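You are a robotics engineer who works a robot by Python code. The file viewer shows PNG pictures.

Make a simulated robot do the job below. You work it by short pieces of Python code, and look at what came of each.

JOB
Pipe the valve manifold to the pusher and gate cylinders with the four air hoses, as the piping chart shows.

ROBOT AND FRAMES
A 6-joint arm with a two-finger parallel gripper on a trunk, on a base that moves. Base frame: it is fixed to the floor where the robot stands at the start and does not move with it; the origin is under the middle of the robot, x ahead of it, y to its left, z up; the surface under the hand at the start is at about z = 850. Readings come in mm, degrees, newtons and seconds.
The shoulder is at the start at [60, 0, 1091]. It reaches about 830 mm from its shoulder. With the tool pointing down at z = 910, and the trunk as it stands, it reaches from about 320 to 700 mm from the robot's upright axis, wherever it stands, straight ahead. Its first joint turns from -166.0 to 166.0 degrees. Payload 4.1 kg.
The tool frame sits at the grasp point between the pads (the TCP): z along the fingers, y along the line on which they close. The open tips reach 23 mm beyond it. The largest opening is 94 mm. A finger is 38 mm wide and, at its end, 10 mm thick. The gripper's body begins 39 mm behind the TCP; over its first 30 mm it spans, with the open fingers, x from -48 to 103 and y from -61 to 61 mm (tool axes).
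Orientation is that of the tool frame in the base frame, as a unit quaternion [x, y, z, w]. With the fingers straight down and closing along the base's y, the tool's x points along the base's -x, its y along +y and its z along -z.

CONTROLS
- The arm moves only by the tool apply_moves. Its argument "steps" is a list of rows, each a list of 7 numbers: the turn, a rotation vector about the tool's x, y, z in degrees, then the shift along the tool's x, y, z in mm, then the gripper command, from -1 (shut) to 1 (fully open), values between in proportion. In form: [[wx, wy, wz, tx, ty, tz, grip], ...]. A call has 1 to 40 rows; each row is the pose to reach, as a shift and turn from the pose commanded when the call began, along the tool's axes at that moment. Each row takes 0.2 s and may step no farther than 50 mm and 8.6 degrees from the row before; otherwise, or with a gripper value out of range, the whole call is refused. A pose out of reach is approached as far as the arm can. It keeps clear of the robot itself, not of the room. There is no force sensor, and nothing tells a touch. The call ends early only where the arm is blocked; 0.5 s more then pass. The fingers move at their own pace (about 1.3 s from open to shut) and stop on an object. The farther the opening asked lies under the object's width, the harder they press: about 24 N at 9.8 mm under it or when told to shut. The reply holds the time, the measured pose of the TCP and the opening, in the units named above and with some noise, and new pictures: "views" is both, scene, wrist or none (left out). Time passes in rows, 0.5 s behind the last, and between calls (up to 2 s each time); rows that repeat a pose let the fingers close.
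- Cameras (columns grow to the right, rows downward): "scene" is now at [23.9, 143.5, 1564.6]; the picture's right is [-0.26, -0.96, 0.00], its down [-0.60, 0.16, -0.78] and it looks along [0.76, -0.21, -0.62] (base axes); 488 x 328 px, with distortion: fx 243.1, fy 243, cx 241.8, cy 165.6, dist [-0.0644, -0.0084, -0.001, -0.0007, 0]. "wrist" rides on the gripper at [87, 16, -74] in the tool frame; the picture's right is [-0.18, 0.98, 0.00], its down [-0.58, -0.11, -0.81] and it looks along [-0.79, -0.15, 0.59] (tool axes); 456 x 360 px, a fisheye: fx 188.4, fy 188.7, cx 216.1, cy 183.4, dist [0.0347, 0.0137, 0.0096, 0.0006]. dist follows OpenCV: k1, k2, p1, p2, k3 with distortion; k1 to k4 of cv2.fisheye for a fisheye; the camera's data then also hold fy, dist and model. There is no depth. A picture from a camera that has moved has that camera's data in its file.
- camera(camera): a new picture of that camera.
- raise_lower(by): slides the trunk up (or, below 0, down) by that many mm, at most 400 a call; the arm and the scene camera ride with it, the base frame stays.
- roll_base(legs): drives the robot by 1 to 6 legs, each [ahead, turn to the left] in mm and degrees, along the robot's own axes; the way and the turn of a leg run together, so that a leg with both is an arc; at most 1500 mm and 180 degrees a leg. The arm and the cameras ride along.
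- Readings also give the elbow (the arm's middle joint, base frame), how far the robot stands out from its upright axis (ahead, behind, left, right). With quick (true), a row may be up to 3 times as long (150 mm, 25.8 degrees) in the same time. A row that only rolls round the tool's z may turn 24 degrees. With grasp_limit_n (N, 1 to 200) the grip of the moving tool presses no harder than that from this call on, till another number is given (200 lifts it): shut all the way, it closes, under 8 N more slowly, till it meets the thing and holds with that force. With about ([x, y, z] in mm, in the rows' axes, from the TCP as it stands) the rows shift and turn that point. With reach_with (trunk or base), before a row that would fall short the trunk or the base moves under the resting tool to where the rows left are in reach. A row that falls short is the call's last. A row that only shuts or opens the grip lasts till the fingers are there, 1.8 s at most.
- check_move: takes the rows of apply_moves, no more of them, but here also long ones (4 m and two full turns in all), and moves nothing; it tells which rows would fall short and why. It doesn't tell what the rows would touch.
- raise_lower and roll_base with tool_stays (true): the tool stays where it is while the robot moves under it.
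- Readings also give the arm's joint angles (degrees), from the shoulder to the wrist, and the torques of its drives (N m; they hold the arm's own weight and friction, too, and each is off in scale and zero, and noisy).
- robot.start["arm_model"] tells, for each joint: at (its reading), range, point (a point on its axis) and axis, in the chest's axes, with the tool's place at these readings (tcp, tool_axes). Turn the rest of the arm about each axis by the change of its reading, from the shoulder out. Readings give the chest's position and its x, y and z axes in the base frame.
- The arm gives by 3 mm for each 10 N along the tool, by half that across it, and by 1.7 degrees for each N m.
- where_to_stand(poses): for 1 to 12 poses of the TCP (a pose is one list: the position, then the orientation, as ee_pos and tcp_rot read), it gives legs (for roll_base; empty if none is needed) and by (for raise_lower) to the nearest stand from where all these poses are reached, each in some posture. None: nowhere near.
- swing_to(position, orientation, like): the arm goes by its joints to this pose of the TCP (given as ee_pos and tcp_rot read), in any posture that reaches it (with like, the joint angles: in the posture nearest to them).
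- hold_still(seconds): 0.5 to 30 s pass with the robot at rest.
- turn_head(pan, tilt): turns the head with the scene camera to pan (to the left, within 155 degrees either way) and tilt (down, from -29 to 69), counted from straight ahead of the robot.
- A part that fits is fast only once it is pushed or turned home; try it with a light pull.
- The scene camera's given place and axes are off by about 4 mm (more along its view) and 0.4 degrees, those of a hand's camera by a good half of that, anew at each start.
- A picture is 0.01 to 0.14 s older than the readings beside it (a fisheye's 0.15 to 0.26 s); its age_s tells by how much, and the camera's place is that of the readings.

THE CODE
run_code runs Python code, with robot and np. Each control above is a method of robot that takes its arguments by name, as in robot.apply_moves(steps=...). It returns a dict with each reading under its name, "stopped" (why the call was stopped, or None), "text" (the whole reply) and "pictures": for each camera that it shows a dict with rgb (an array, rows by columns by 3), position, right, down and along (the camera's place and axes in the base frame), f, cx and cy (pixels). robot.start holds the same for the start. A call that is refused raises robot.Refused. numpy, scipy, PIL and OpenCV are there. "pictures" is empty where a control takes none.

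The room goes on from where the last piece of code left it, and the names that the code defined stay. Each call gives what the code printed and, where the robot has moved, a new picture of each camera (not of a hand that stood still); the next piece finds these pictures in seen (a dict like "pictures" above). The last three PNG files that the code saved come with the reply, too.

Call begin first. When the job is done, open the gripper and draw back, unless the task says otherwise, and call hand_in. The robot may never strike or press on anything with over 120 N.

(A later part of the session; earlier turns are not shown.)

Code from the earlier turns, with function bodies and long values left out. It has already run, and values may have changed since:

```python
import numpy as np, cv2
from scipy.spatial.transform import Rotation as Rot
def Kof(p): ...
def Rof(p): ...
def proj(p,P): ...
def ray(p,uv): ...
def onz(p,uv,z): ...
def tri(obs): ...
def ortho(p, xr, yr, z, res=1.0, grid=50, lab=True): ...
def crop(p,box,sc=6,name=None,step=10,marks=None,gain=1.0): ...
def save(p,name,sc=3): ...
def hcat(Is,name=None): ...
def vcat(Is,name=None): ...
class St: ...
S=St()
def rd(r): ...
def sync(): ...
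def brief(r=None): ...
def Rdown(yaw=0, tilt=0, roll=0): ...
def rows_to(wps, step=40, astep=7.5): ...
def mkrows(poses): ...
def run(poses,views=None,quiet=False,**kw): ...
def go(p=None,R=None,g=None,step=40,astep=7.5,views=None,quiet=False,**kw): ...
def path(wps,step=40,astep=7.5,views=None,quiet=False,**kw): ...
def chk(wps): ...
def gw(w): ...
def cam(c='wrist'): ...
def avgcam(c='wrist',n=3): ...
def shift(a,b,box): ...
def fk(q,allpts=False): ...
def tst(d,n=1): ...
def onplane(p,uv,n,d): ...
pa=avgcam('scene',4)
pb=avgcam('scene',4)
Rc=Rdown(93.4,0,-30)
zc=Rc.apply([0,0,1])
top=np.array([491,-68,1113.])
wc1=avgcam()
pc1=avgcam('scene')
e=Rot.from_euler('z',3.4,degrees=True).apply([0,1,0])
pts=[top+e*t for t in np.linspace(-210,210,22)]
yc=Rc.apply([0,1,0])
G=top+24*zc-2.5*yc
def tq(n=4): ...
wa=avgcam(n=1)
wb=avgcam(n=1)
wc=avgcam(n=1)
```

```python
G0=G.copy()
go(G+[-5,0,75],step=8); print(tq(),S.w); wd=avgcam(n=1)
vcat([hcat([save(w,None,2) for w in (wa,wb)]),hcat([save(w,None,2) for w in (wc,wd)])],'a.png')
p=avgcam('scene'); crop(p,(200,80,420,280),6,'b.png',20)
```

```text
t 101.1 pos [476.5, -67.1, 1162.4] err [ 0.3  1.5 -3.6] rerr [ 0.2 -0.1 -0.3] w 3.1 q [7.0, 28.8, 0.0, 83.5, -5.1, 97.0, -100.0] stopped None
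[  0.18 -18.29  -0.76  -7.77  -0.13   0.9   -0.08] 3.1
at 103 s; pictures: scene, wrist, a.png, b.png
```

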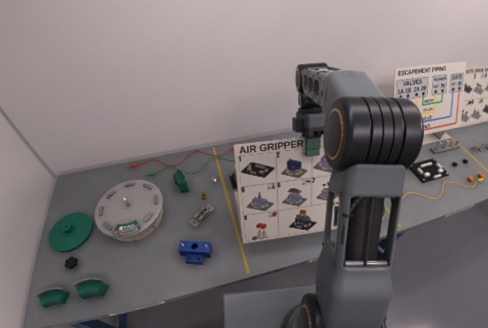

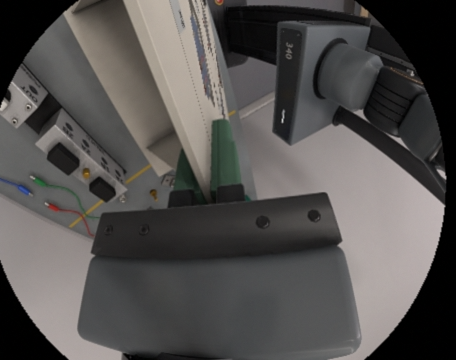

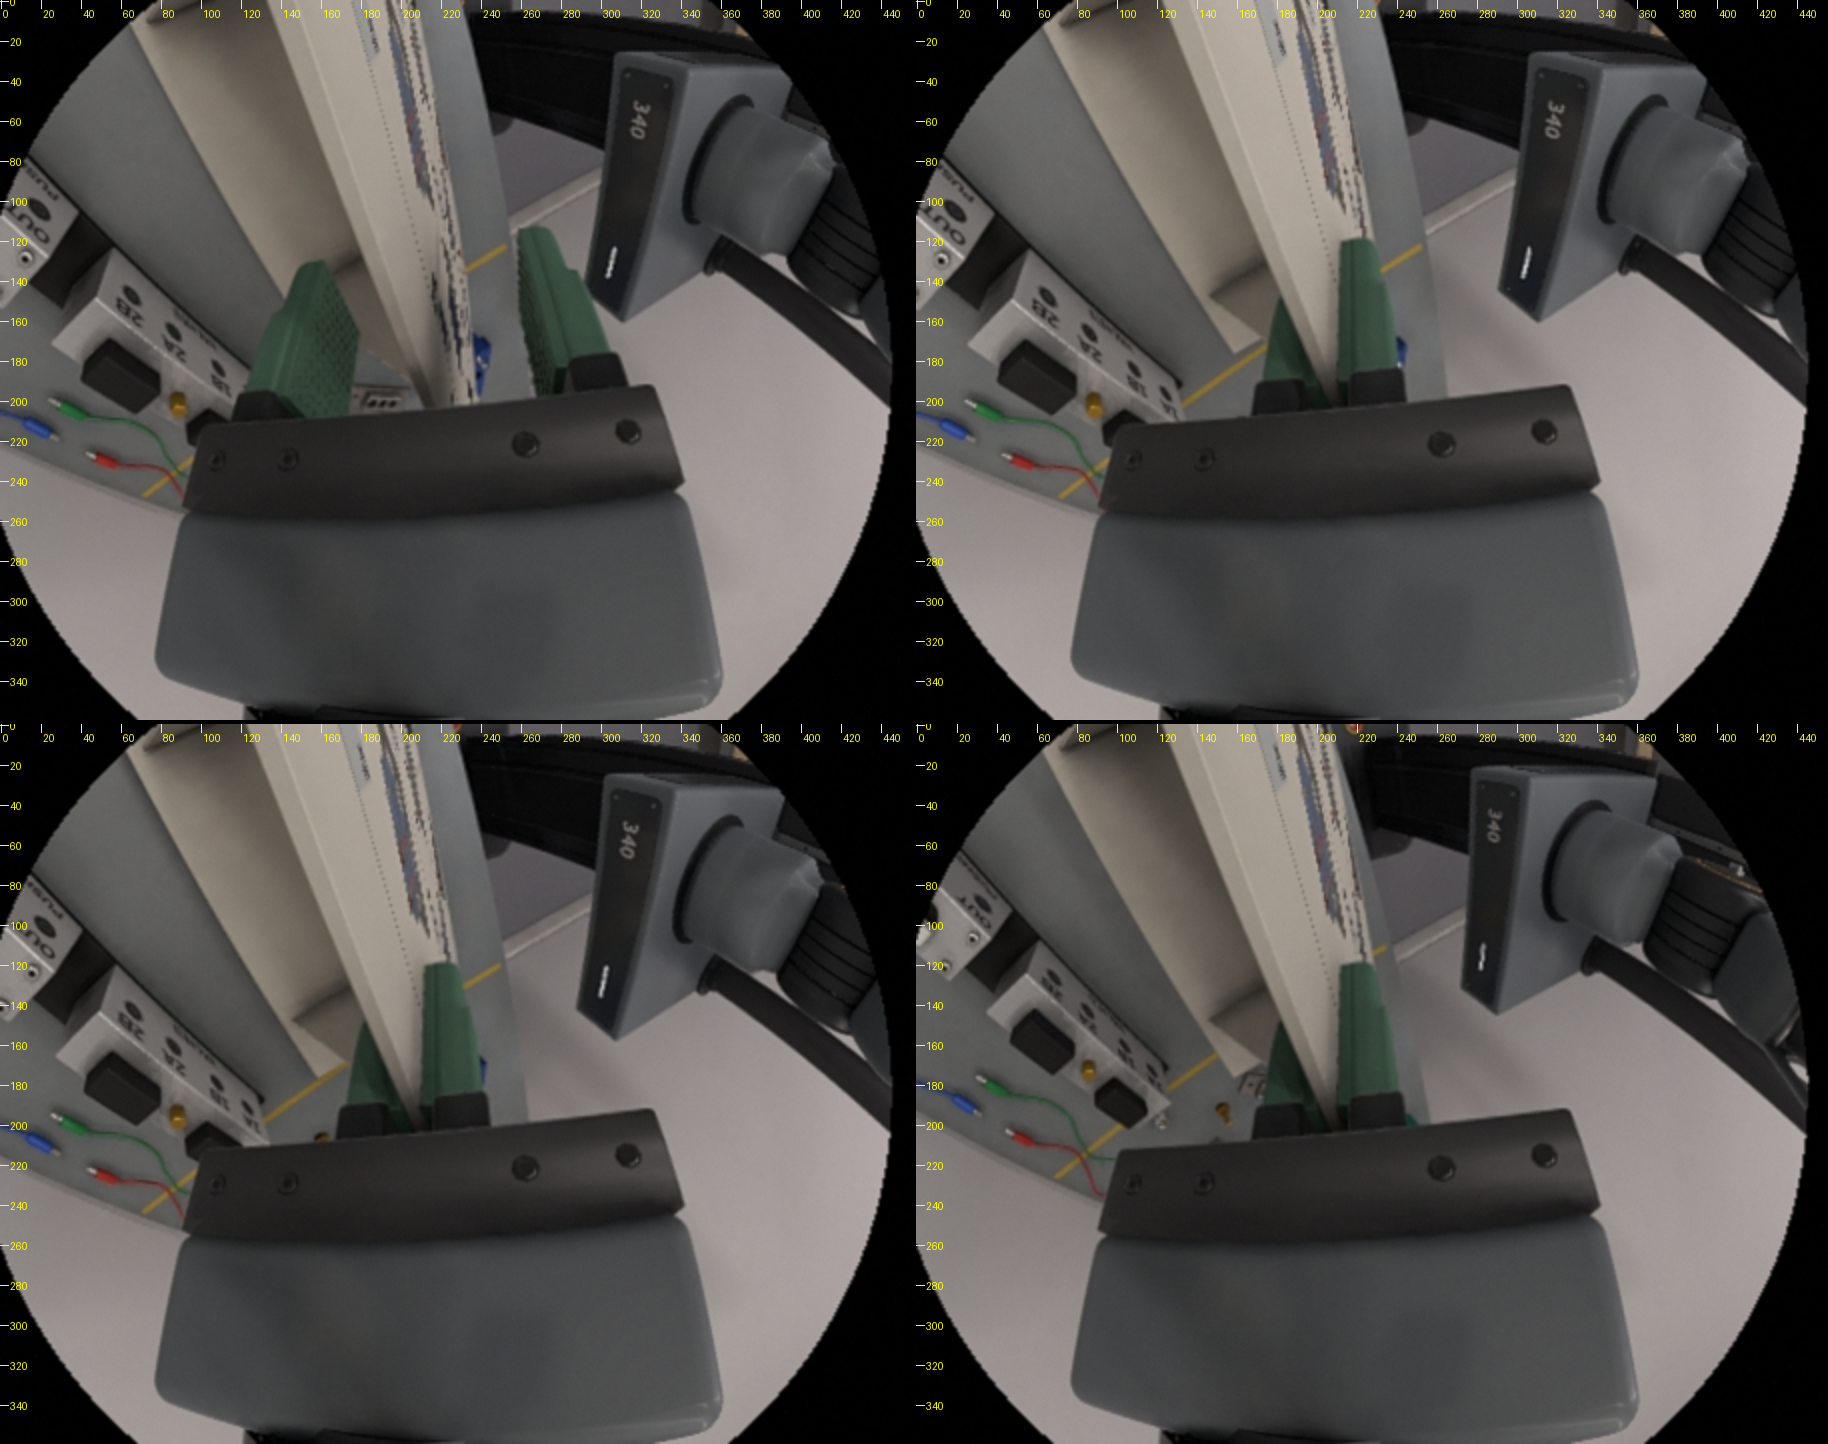

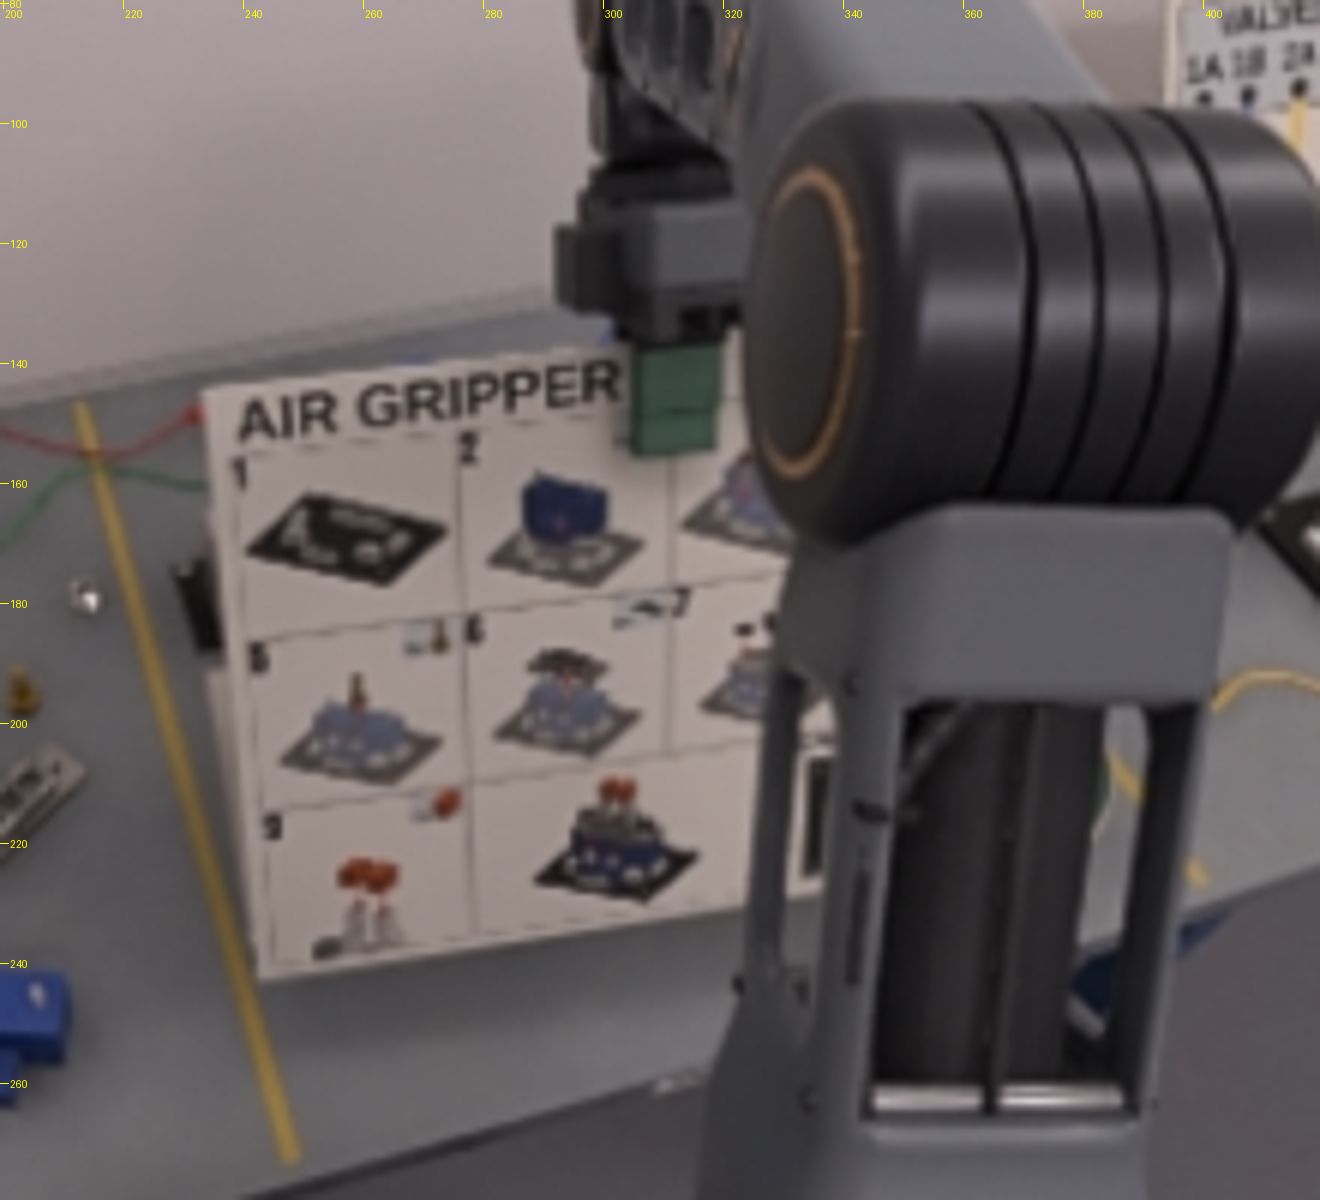

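```python
print('machine foot',onz(pb,[(282,271)],0).round(), 'wood legs',onz(pa,[(197,249),(353,280)],0).round())
def base(legs,**kw):
    r=rd(robot.roll_base(legs=legs,**kw)); sync(); print(r['text']); return r
r=base([[-600,0]])
robot.turn_head(pan=-155,tilt=35); pa2=avgcam('scene',4); save(pa2,'a.png',4)
```

```text
machine foot [[ -900. -1161.     0.]] wood legs [[-1497.  -977.     0.]
 [-1736.   371.     0.]]
time_s: 106.5
ee_pos: [-109.6, -69.2, 1164.4]
tcp_rot: [0.703, -0.663, -0.178, 0.187]
grip_width: 3.1
joint angles: [7.0, 28.8, 0.0, 83.5, -5.1, 97.1, -100.0]
joint torques: [0.18, -17.83, -0.98, -8.01, -0.16, 0.97, -0.06]
elbow: [-345.3, -21.9, 1411.4]
trunk travel left (down, up): [-586.0, 4.0]
robot x, y, heading: [-584.8, 3.3, -0.5]
stands out: [618.0, 255.0, 276.0, 268.0]
chest position: [-585.9, 0.6, 1156.2]
chest axes: [[1.0, -0.0058, -0.0003], [0.0058, 1.0, 0.0], [0.0003, 0.0, 1.0]]
head pan, tilt: [-5.1, 48.0]
at 109 s; pictures: scene, wrist, a.png
```

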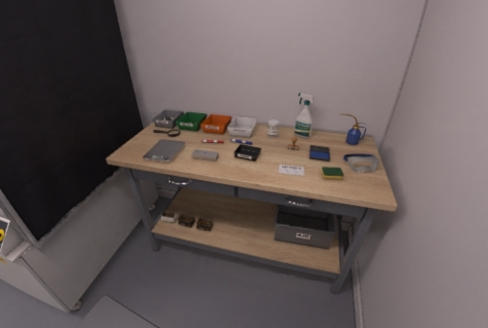

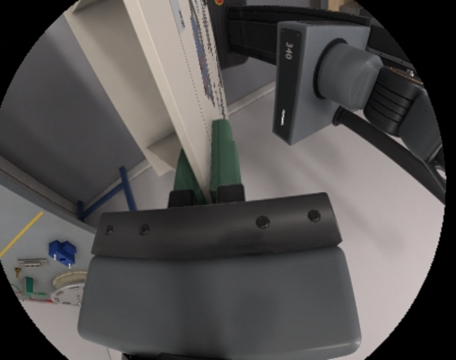

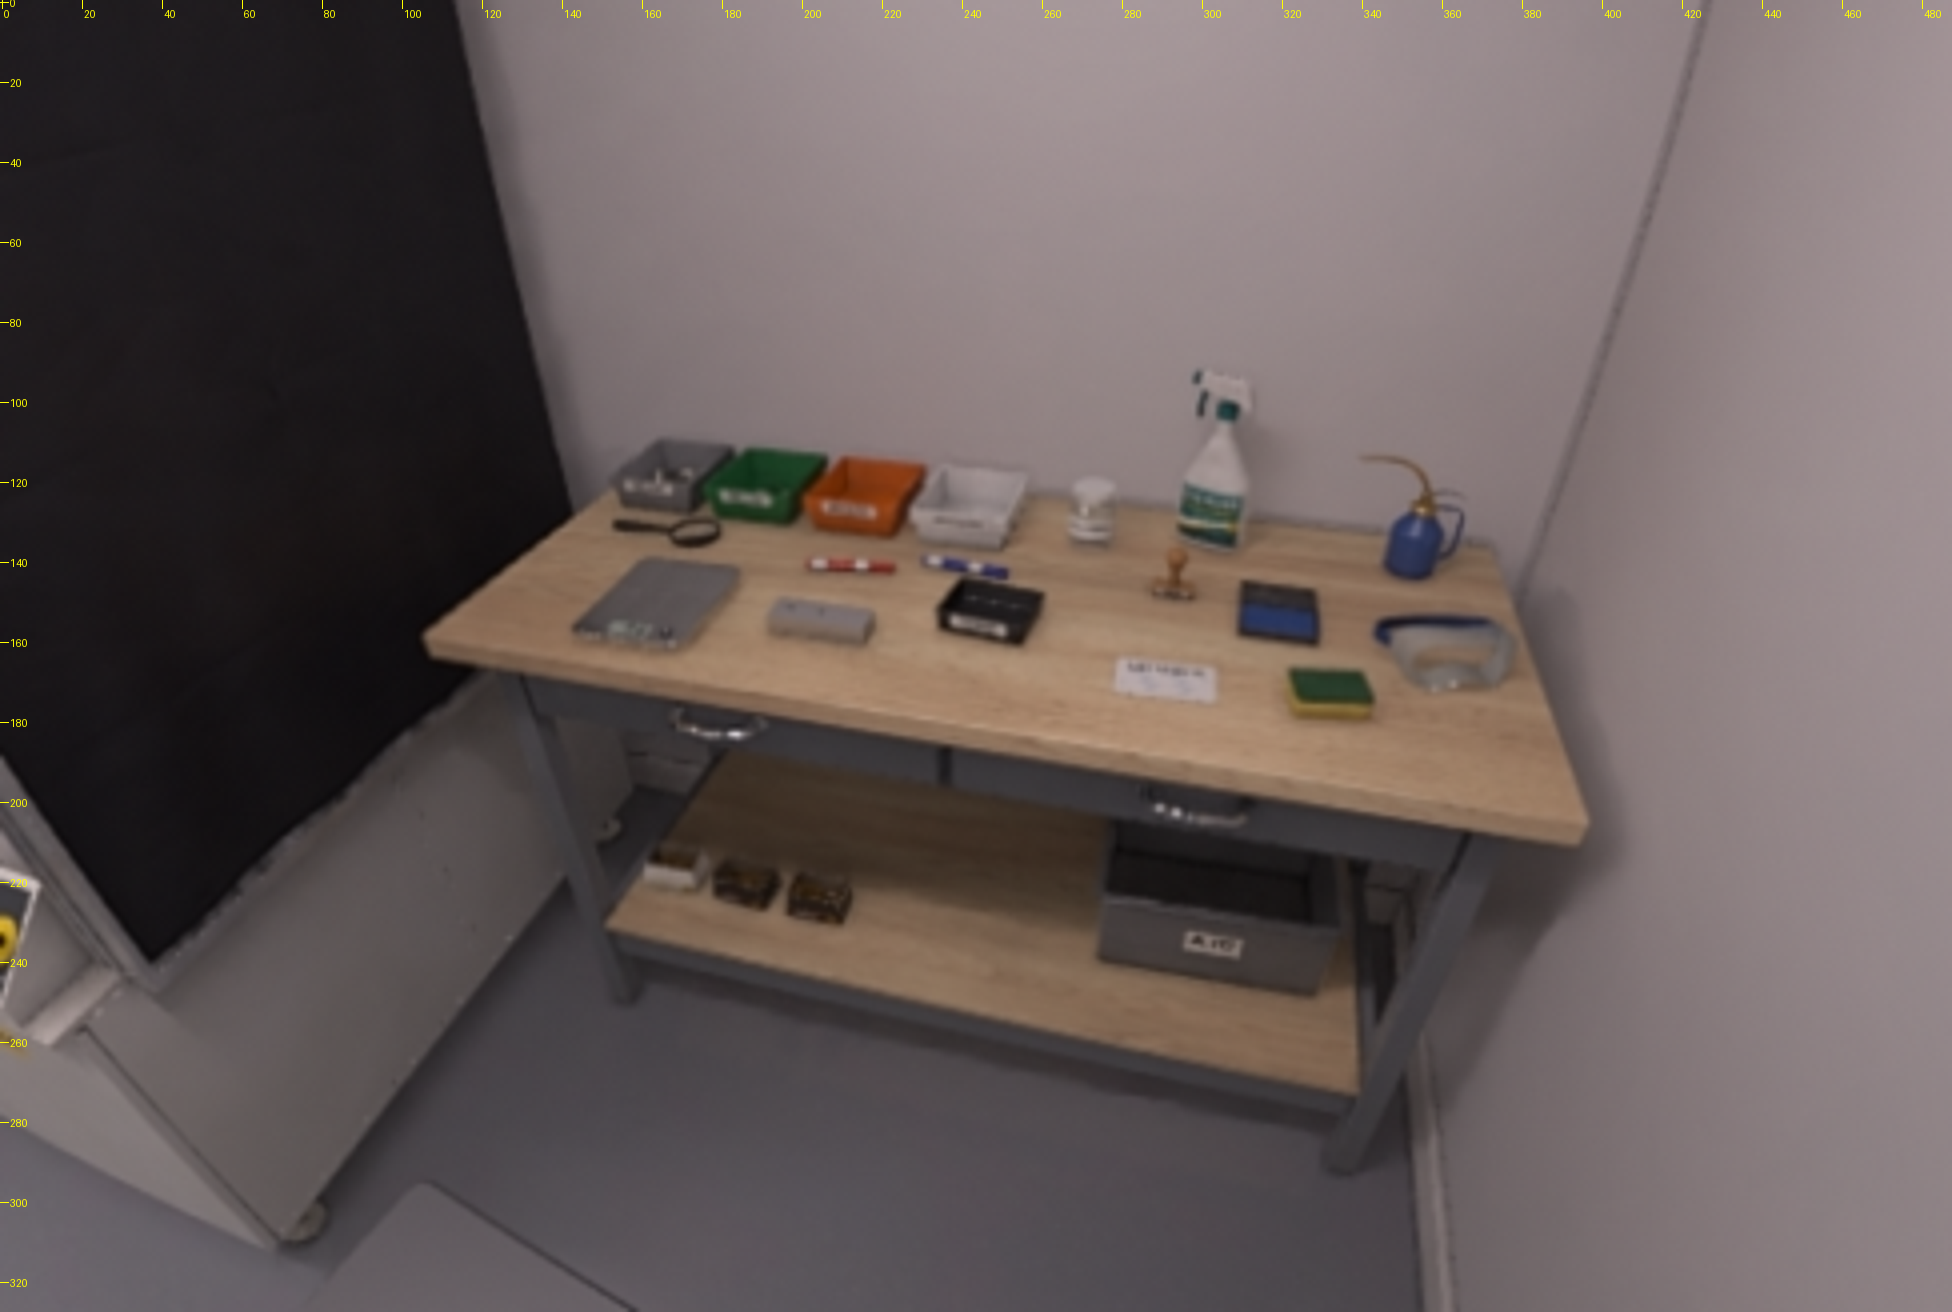

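```python
for n,a,b in [('FL',(174.3,163),(105.5,158.5)),('FR',(393.3,187.7),(396.5,205.3)),('label',(314.8,169),(290.8,169.5)),('BR',(372,149.5),(372.3,136)),('sponge',(345,168.7),(332,170.7))]:
    X,e=tri([(pa,a),(pa2,b)]); print(n,X.round(1),e)
ortho(pa2,(-2100,-1300),(-1200,600),880,1.0,100).save('a.png')
```

```text
FL [-1414.2 -1034.1   900.9] [[0.1, 0.1], [-0.1, -0.2]]
FR [-1658.6   425.    921.2] [[-0.2, 0.0], [0.3, 0.0]]
label [-1724.2   -62.4   918.3] [[0.0, 0.0], [-0.1, -0.0]]
BR [-2238.1   308.6   946.1] [[0.0, 0.0], [-0.0, 0.0]]
sponge [-1766.    130.5   942.2] [[-0.0, 0.0], [0.0, 0.0]]
at 109 s; pictures: a.png
```

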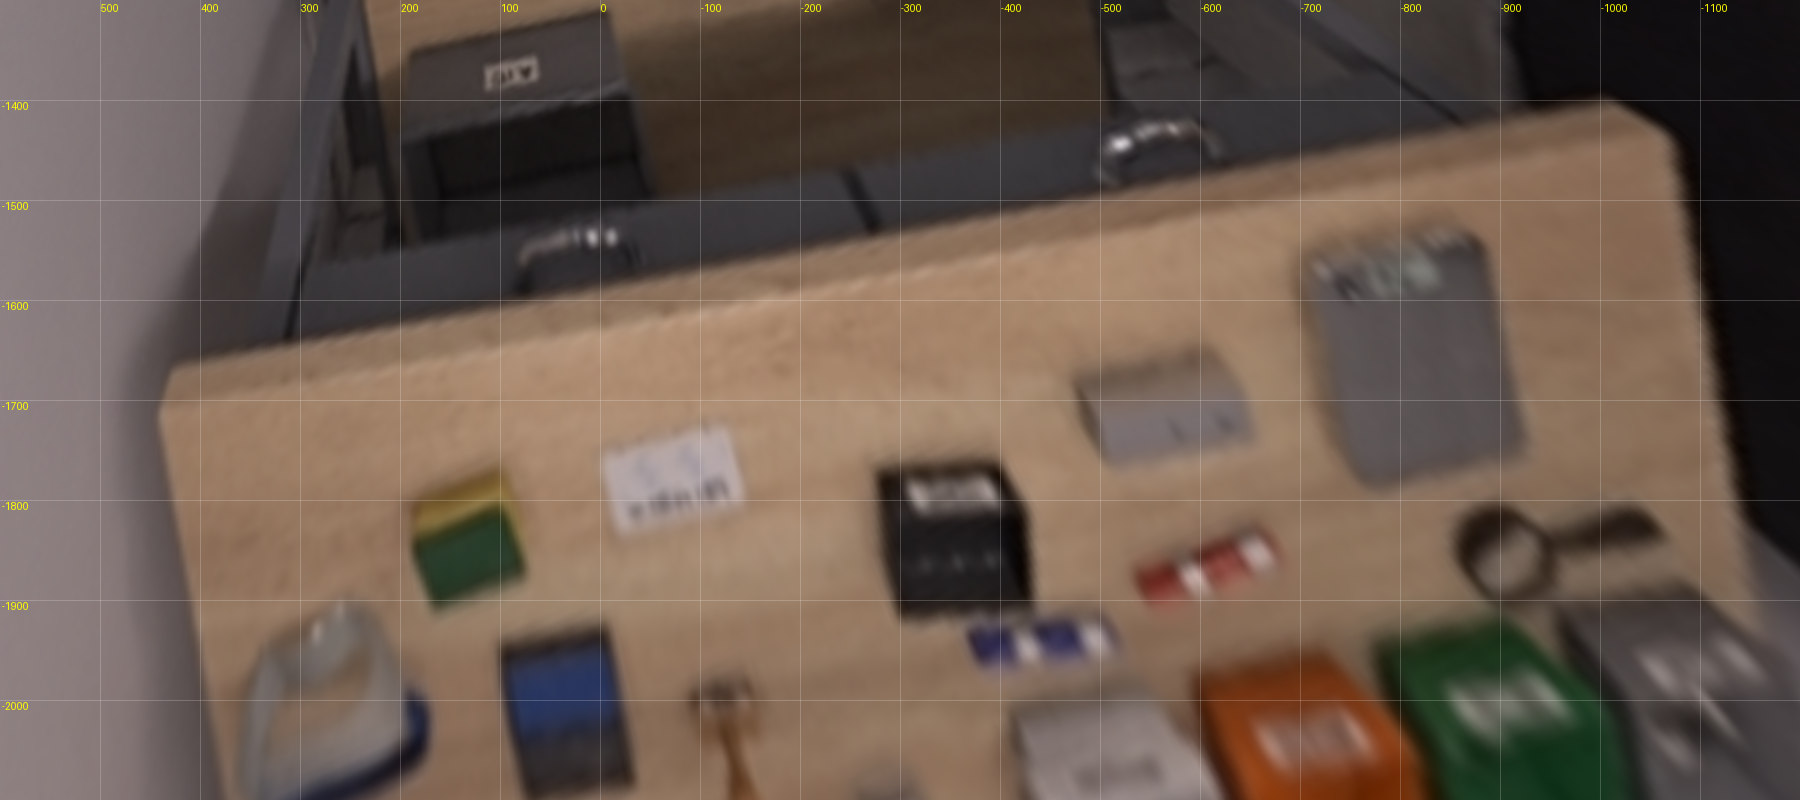

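```python
chk([(S.cp+[0,0,65],S.cR)])
go(S.cp+[0,0,65],step=10)
robot.turn_head(pan=10,tilt=55)
r=base([[0,-141.5],[540,0],[0,-28]])
pq=avgcam('scene'); save(pq,'a.png',4); save(avgcam(),'b.png',3)
```

```text
every row is in reach
t 110.9 pos [-109.4, -67.8, 1228.3] err [ 0.2  1.4 -1.1] rerr [0.2 0.  0. ] w 3.1 q [7.0, 26.4, 0.0, 76.0, -5.3, 106.9, -100.9] stopped None
time_s: 124.3
ee_pos: [-1491.8, -343.2, 1228.2]
tcp_rot: [0.595, 0.761, 0.202, 0.161]
grip_width: 3.1
joint angles: [7.0, 26.4, 0.0, 76.0, -5.3, 107.0, -100.9]
joint torques: [0.74, -18.48, -0.77, -7.75, -0.16, 0.87, -0.11]
elbow: [-1237.9, -346.8, 1420.9]
trunk travel left (down, up): [-586.0, 4.0]
robot x, y, heading: [-1007.2, -321.9, -169.9]
stands out: [619.0, 256.0, 289.0, 268.0]
chest position: [-1009.7, -326.0, 1154.9]
chest axes: [[-0.9845, -0.1757, -0.0002], [0.1757, -0.9845, 0.0], [-0.0002, 0.0, 1.0]]
head pan, tilt: [9.9, 55.0]
at 124 s; pictures: scene, wrist, a.png, b.png
```

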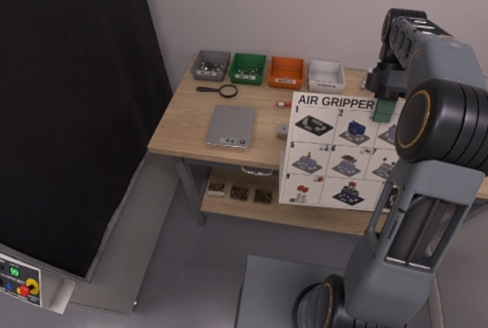

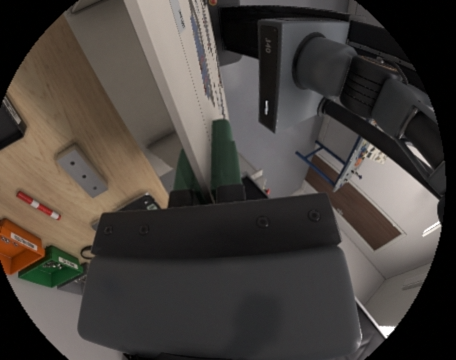

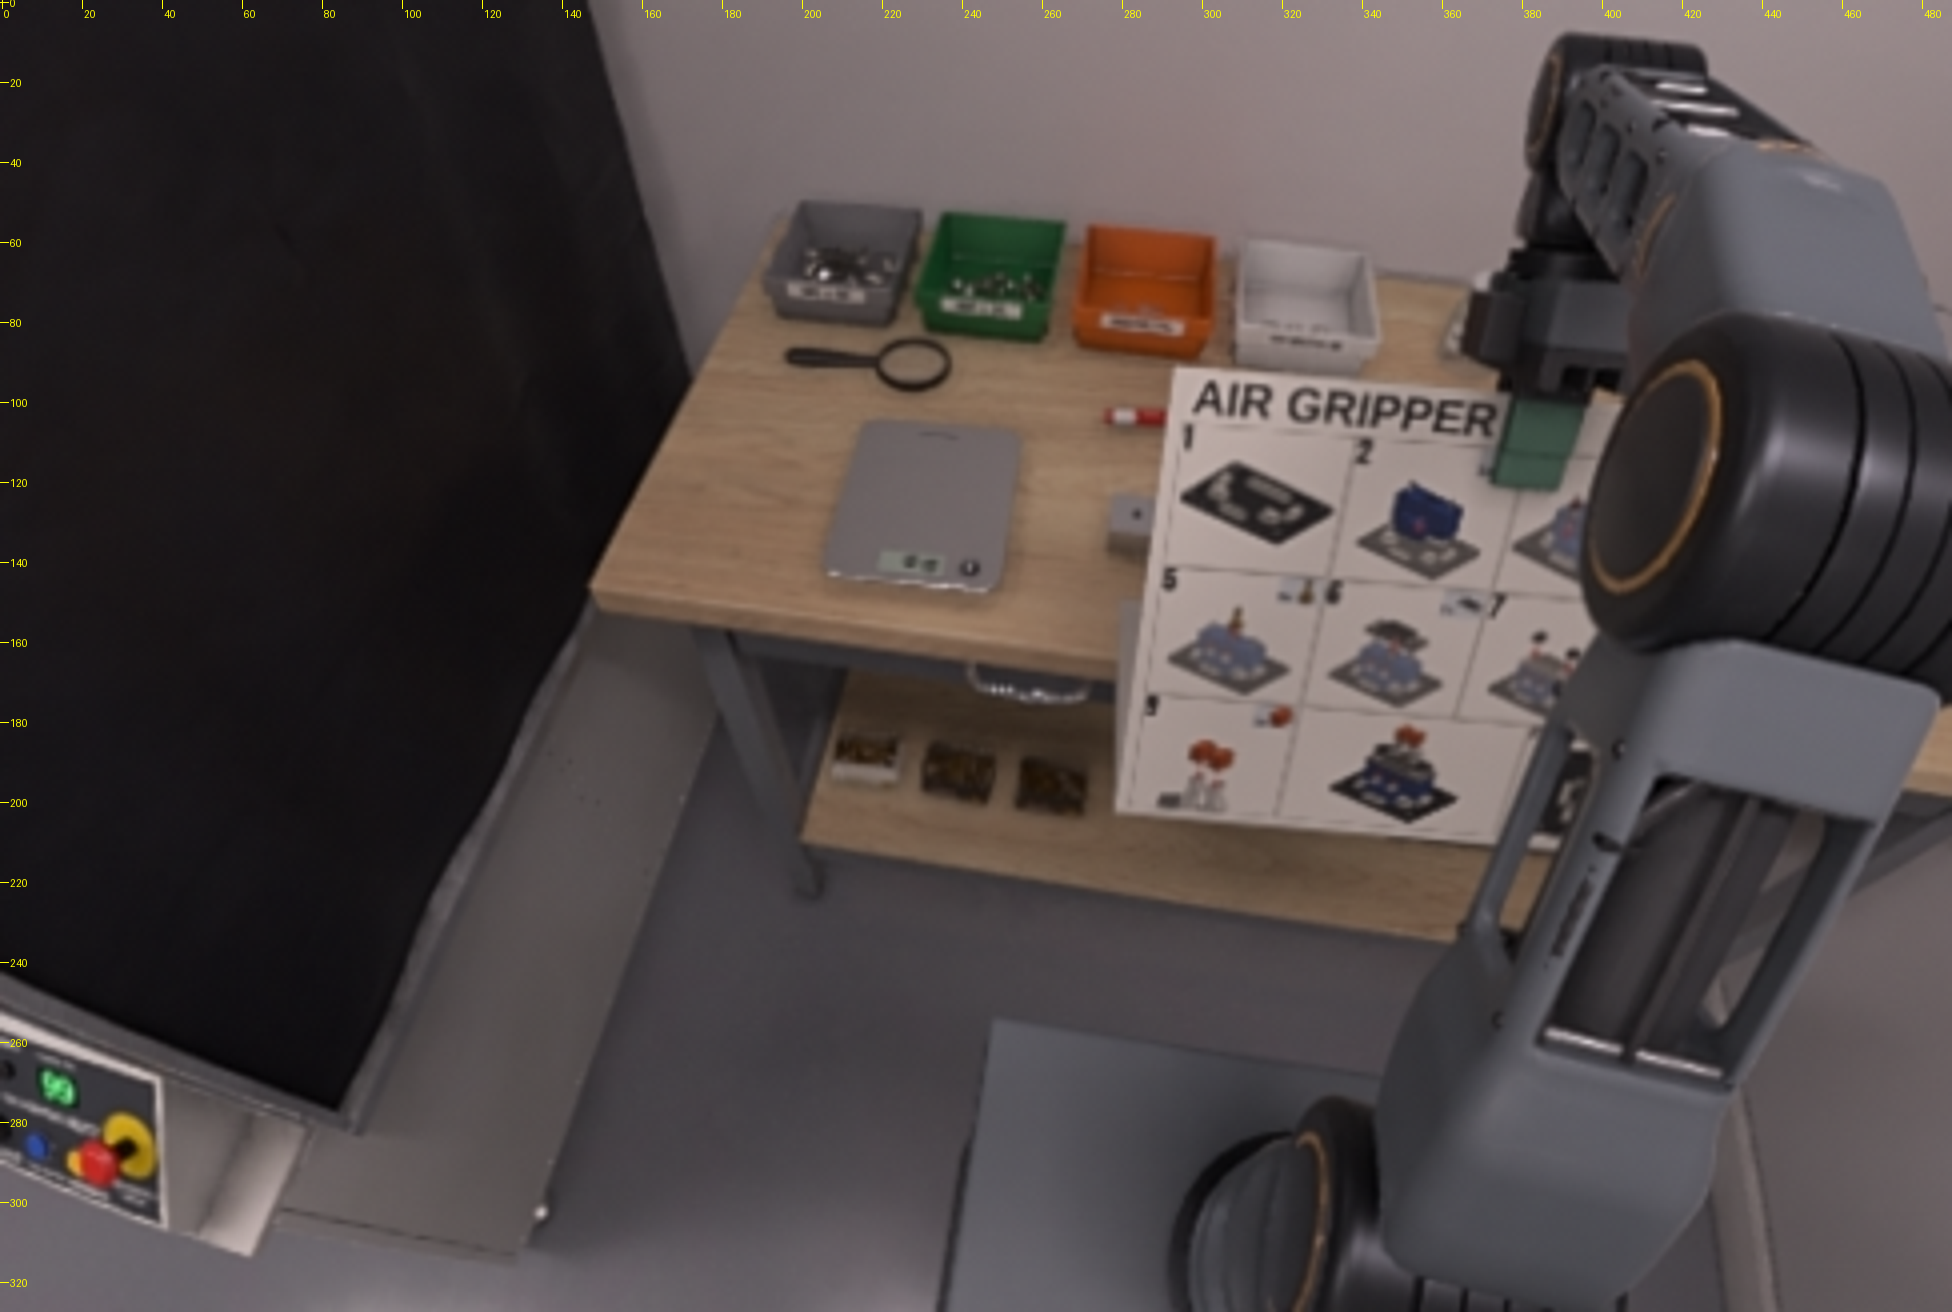

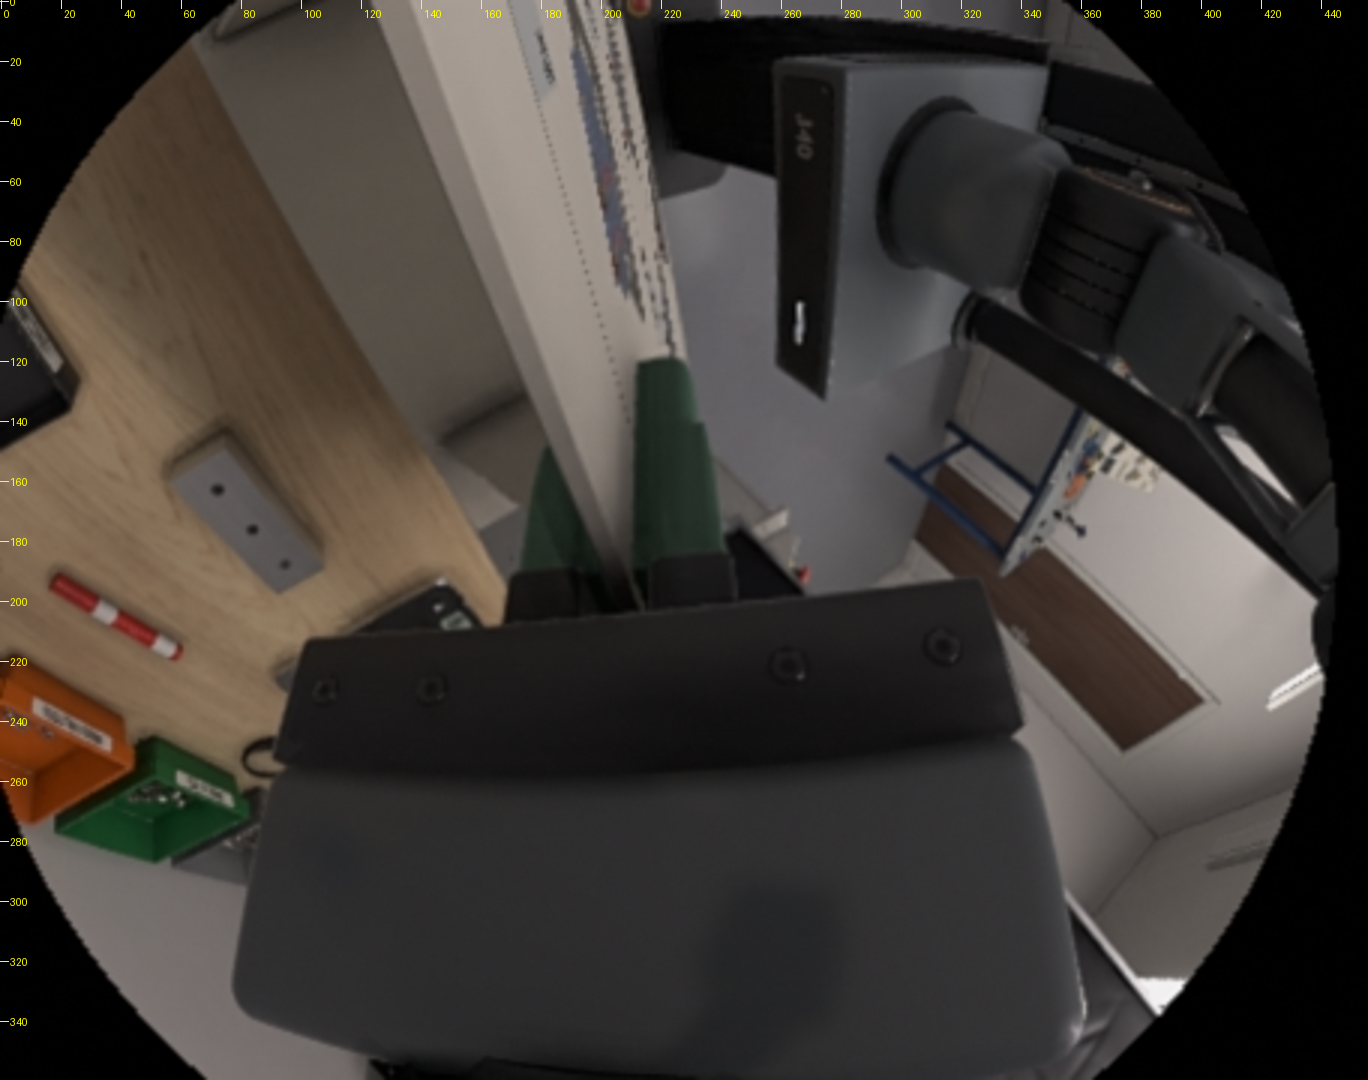

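```python
wq=avgcam()
for n,obs in [('FL',[(pa,(174.3,163)),(pa2,(105.5,158.5)),(pq,(147,145.5))]),('pen',[(pa2,(201,140.3)),(pq,(276,103)),(wq,(59,217))]),('hole',[(pq,(283.7,127.6)),(wq,(94.5,187.5))]),('mag',[(pa2,(173,132.3)),(pq,(227.8,90.5))])]:
    X,e=tri(obs); print(n,X.round(1),e)
foot0=np.array([[509,143,850],[534,-278,850],[352,-289,850],[327,132,850.]])
footT=Rc.inv().apply(foot0-[479.5,-66,1090.5])
th=np.radians(10); U=np.array([np.cos(th),np.sin(th),0]); V=np.array([-np.sin(th),np.cos(th),0]); Z=np.array([0,0,1.])
def uv(P): P=np.array(P,float); return np.stack([P@U,P@V,P@Z],-1)
def xy(u,v,z): return u*U+v*V+z*Z
F=S.p+S.R.apply(footT); print(uv(F).round())
print('proj foot',proj(wq,F).round(),proj(pq,F).round())
print('edge',uv(onz(pq,[(147,145.5),(270,158.5),(485,179)],900)).round())
print('bar',uv(onz(wq,[(76,141),(107,184)],900)).round(), 'bin',uv(onz(wq,[(26,126)],900)).round())
print('pa2: label',uv(onz(pa2,[(278,173),(303,175)],900)).round(),'bar',uv(onz(pa2,[(191.5,158.5),(216,160.5)],900)).round(),'edge',uv(onz(pa2,[(105.5,158.5),(396.5,205.3)],900)).round(),'scale',uv(onz(pa2,[(169,162)],900)).round())
```

```text
FL [-1422.7 -1045.5   894.9] [[-0.3, 0.2], [0.1, -0.5], [0.5, 0.3]]
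pen [-1805.8  -644.7   907.8] [[0.5, -0.1], [-0.2, 0.9], [0.3, 1.3]]
hole [-1657.6  -574.5   928.3] [[0.2, 0.6], [-0.2, 0.9]]
mag [-1817.9  -872.    908.1] [[0.0, -0.1], [-0.0, 0.1]]
[[-1557.  -289.   989.]
 [-1585.   131.   987.]
 [-1403.   144.   987.]
 [-1375.  -277.   989.]]
proj foot [[165. 174.]
 [ 45. -52.]
 [187. -88.]
 [233. 137.]] [[279. 154.]
 [408. 165.]
 [425. 218.]
 [278. 205.]]
edge [[-1580.  -782.   900.]
 [-1600.  -315.   900.]
 [-1648.   500.   900.]]
bar [[-1704.  -160.   900.]
 [-1709.  -308.   900.]] bin [[-1773.   -74.   900.]]
pa2: label [[-1688.   178.   900.]
 [-1703.   302.   900.]] bar [[-1698.  -301.   900.]
 [-1714.  -163.   900.]] edge [[-1572.  -772.   900.]
 [-1585.   718.   900.]] scale [[-1634.  -405.   900.]]
at 124 s; pictures: none, as the robot has not moved
```

```python
r=base([[0,-42],[224,0],[0,42]])
robot.turn_head(pan=-5,tilt=55)
pq=avgcam('scene'); wq=avgcam()
F=S.p+S.R.apply(footT); print(uv(F).round()); F2=F.copy(); F2[:,2]=897
crop(pq,(0,0,488,328),3,'a.png',20,proj(pq,F2)); crop(wq,(0,0,456,360),3,'b.png',20,proj(wq,np.linspace(F2[0],F2[1],10)))
```

```text
time_s: 130.1
ee_pos: [-1679.2, -214.2, 1228.9]
tcp_rot: [0.602, 0.756, 0.2, 0.162]
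grip_width: 3.1
joint angles: [7.0, 26.4, 0.0, 76.0, -5.3, 107.0, -100.9]
joint torques: [0.18, -18.27, -0.67, -8.04, -0.18, 0.86, -0.07]
elbow: [-1427.1, -217.8, 1417.7]
trunk travel left (down, up): [-586.0, 4.0]
robot x, y, heading: [-1197.3, -205.1, -170.9]
stands out: [619.0, 259.0, 289.0, 268.0]
chest position: [-1198.0, -203.7, 1154.8]
chest axes: [[-0.987, -0.161, -0.0001], [0.161, -0.987, 0.0001], [-0.0001, 0.0001, 1.0]]
head pan, tilt: [9.9, 55.0]
[[-1723.  -129.   989.]
 [-1744.   292.   988.]
 [-1562.   301.   987.]
 [-1541.  -120.   989.]]
at 131 s; pictures: scene, wrist, a.png, b.png
```

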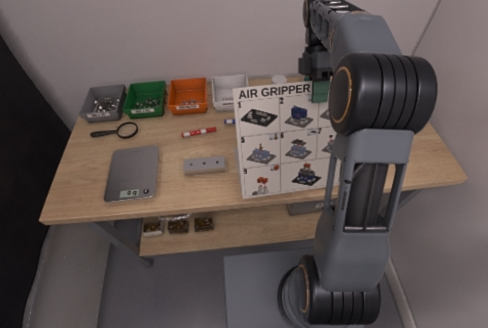

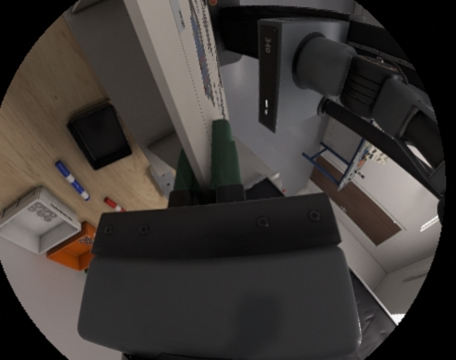

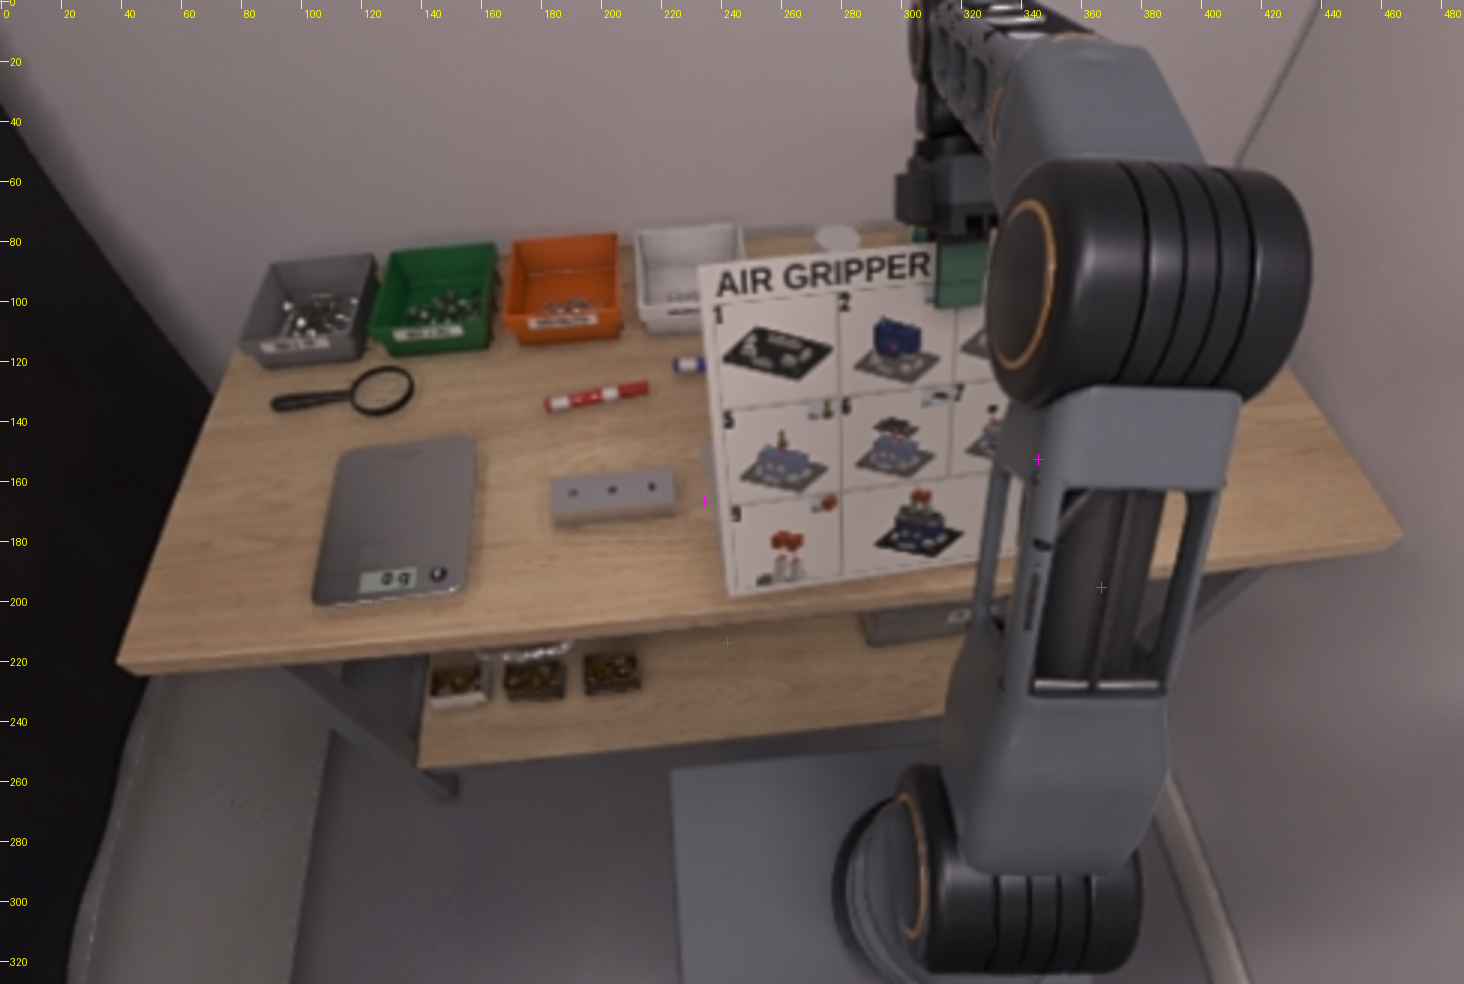

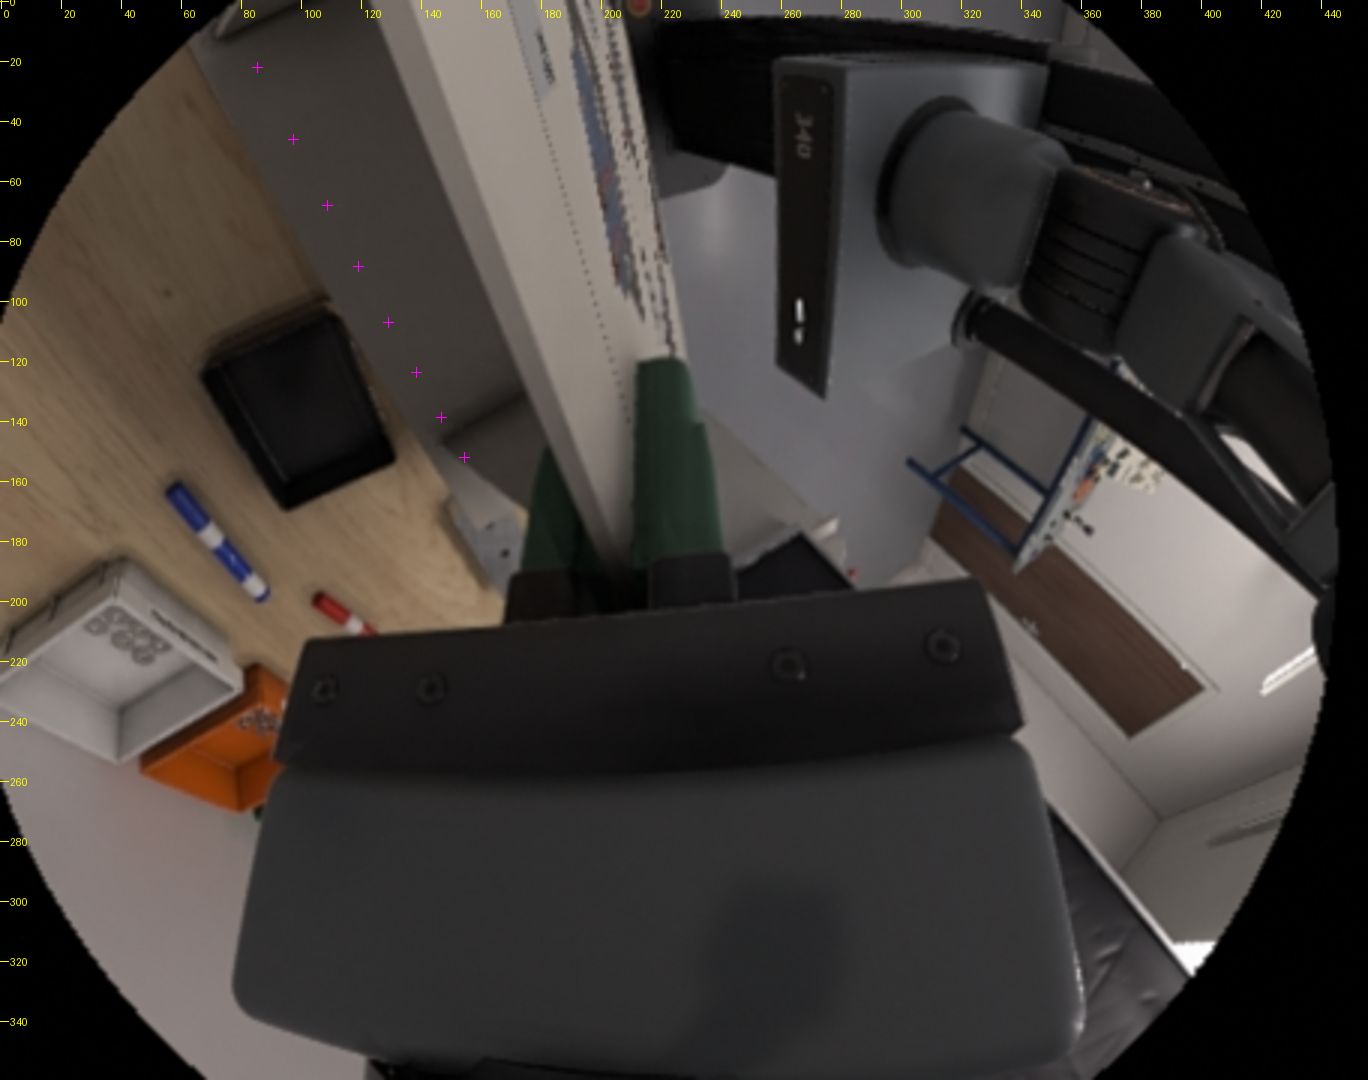

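```python
go(S.cp-15*U+[0,0,-20],step=10,quiet=True)
P=S.cp.copy(); P[2]=1155; go(P,step=10)
T0=tq(2); print(T0)
for i in range(12):
    go(S.cp-[0,0,2],quiet=True); T=tq(1); print(S.cp[2].round(1),S.p[2],T)
    if T[1]>T0[1]+2.2: break
wq=avgcam(); pq=avgcam('scene'); hcat([save(pq,None,2),save(wq,None,2)],'a.png')
```

```text
t 134.0 pos [-1693.2, -216.6, 1154.9] err [ 0.8  0.2 -0.1] rerr [-0.2 -0.   0.1] w 3.1 q [6.8, 32.1, 0.0, 79.9, -5.0, 97.4, -99.8] stopped None
[  0.23 -19.26  -0.7   -7.9   -0.15   0.88  -0.06]
1153.0 1152.8 [  0.22 -19.21  -0.86  -7.91  -0.16   0.9   -0.09]
1151.0 1151.9 [  0.22 -19.24  -0.65  -7.96  -0.14   0.91  -0.06]
1149.0 1149.8 [  0.38 -19.08  -0.71  -7.8   -0.13   0.91  -0.07]
1147.0 1147.7 [  0.22 -19.37  -0.56  -7.85  -0.15   0.89  -0.09]
1145.0 1145.7 [  0.25 -19.31  -0.78  -7.78  -0.12   0.9   -0.07]
1143.0 1142.0 [  0.23 -19.2   -0.62  -7.78  -0.14   0.91  -0.08]
1141.0 1141.9 [  0.08 -19.19  -0.66  -7.73  -0.15   0.9   -0.06]
1139.0 1139.8 [  0.33 -19.05  -0.73  -7.61  -0.07   0.84  -0.1 ]
1137.0 1139.6 [  0.34 -17.01  -0.68  -6.36   0.02   0.54  -0.09]
at 144 s; pictures: scene, wrist, a.png
```

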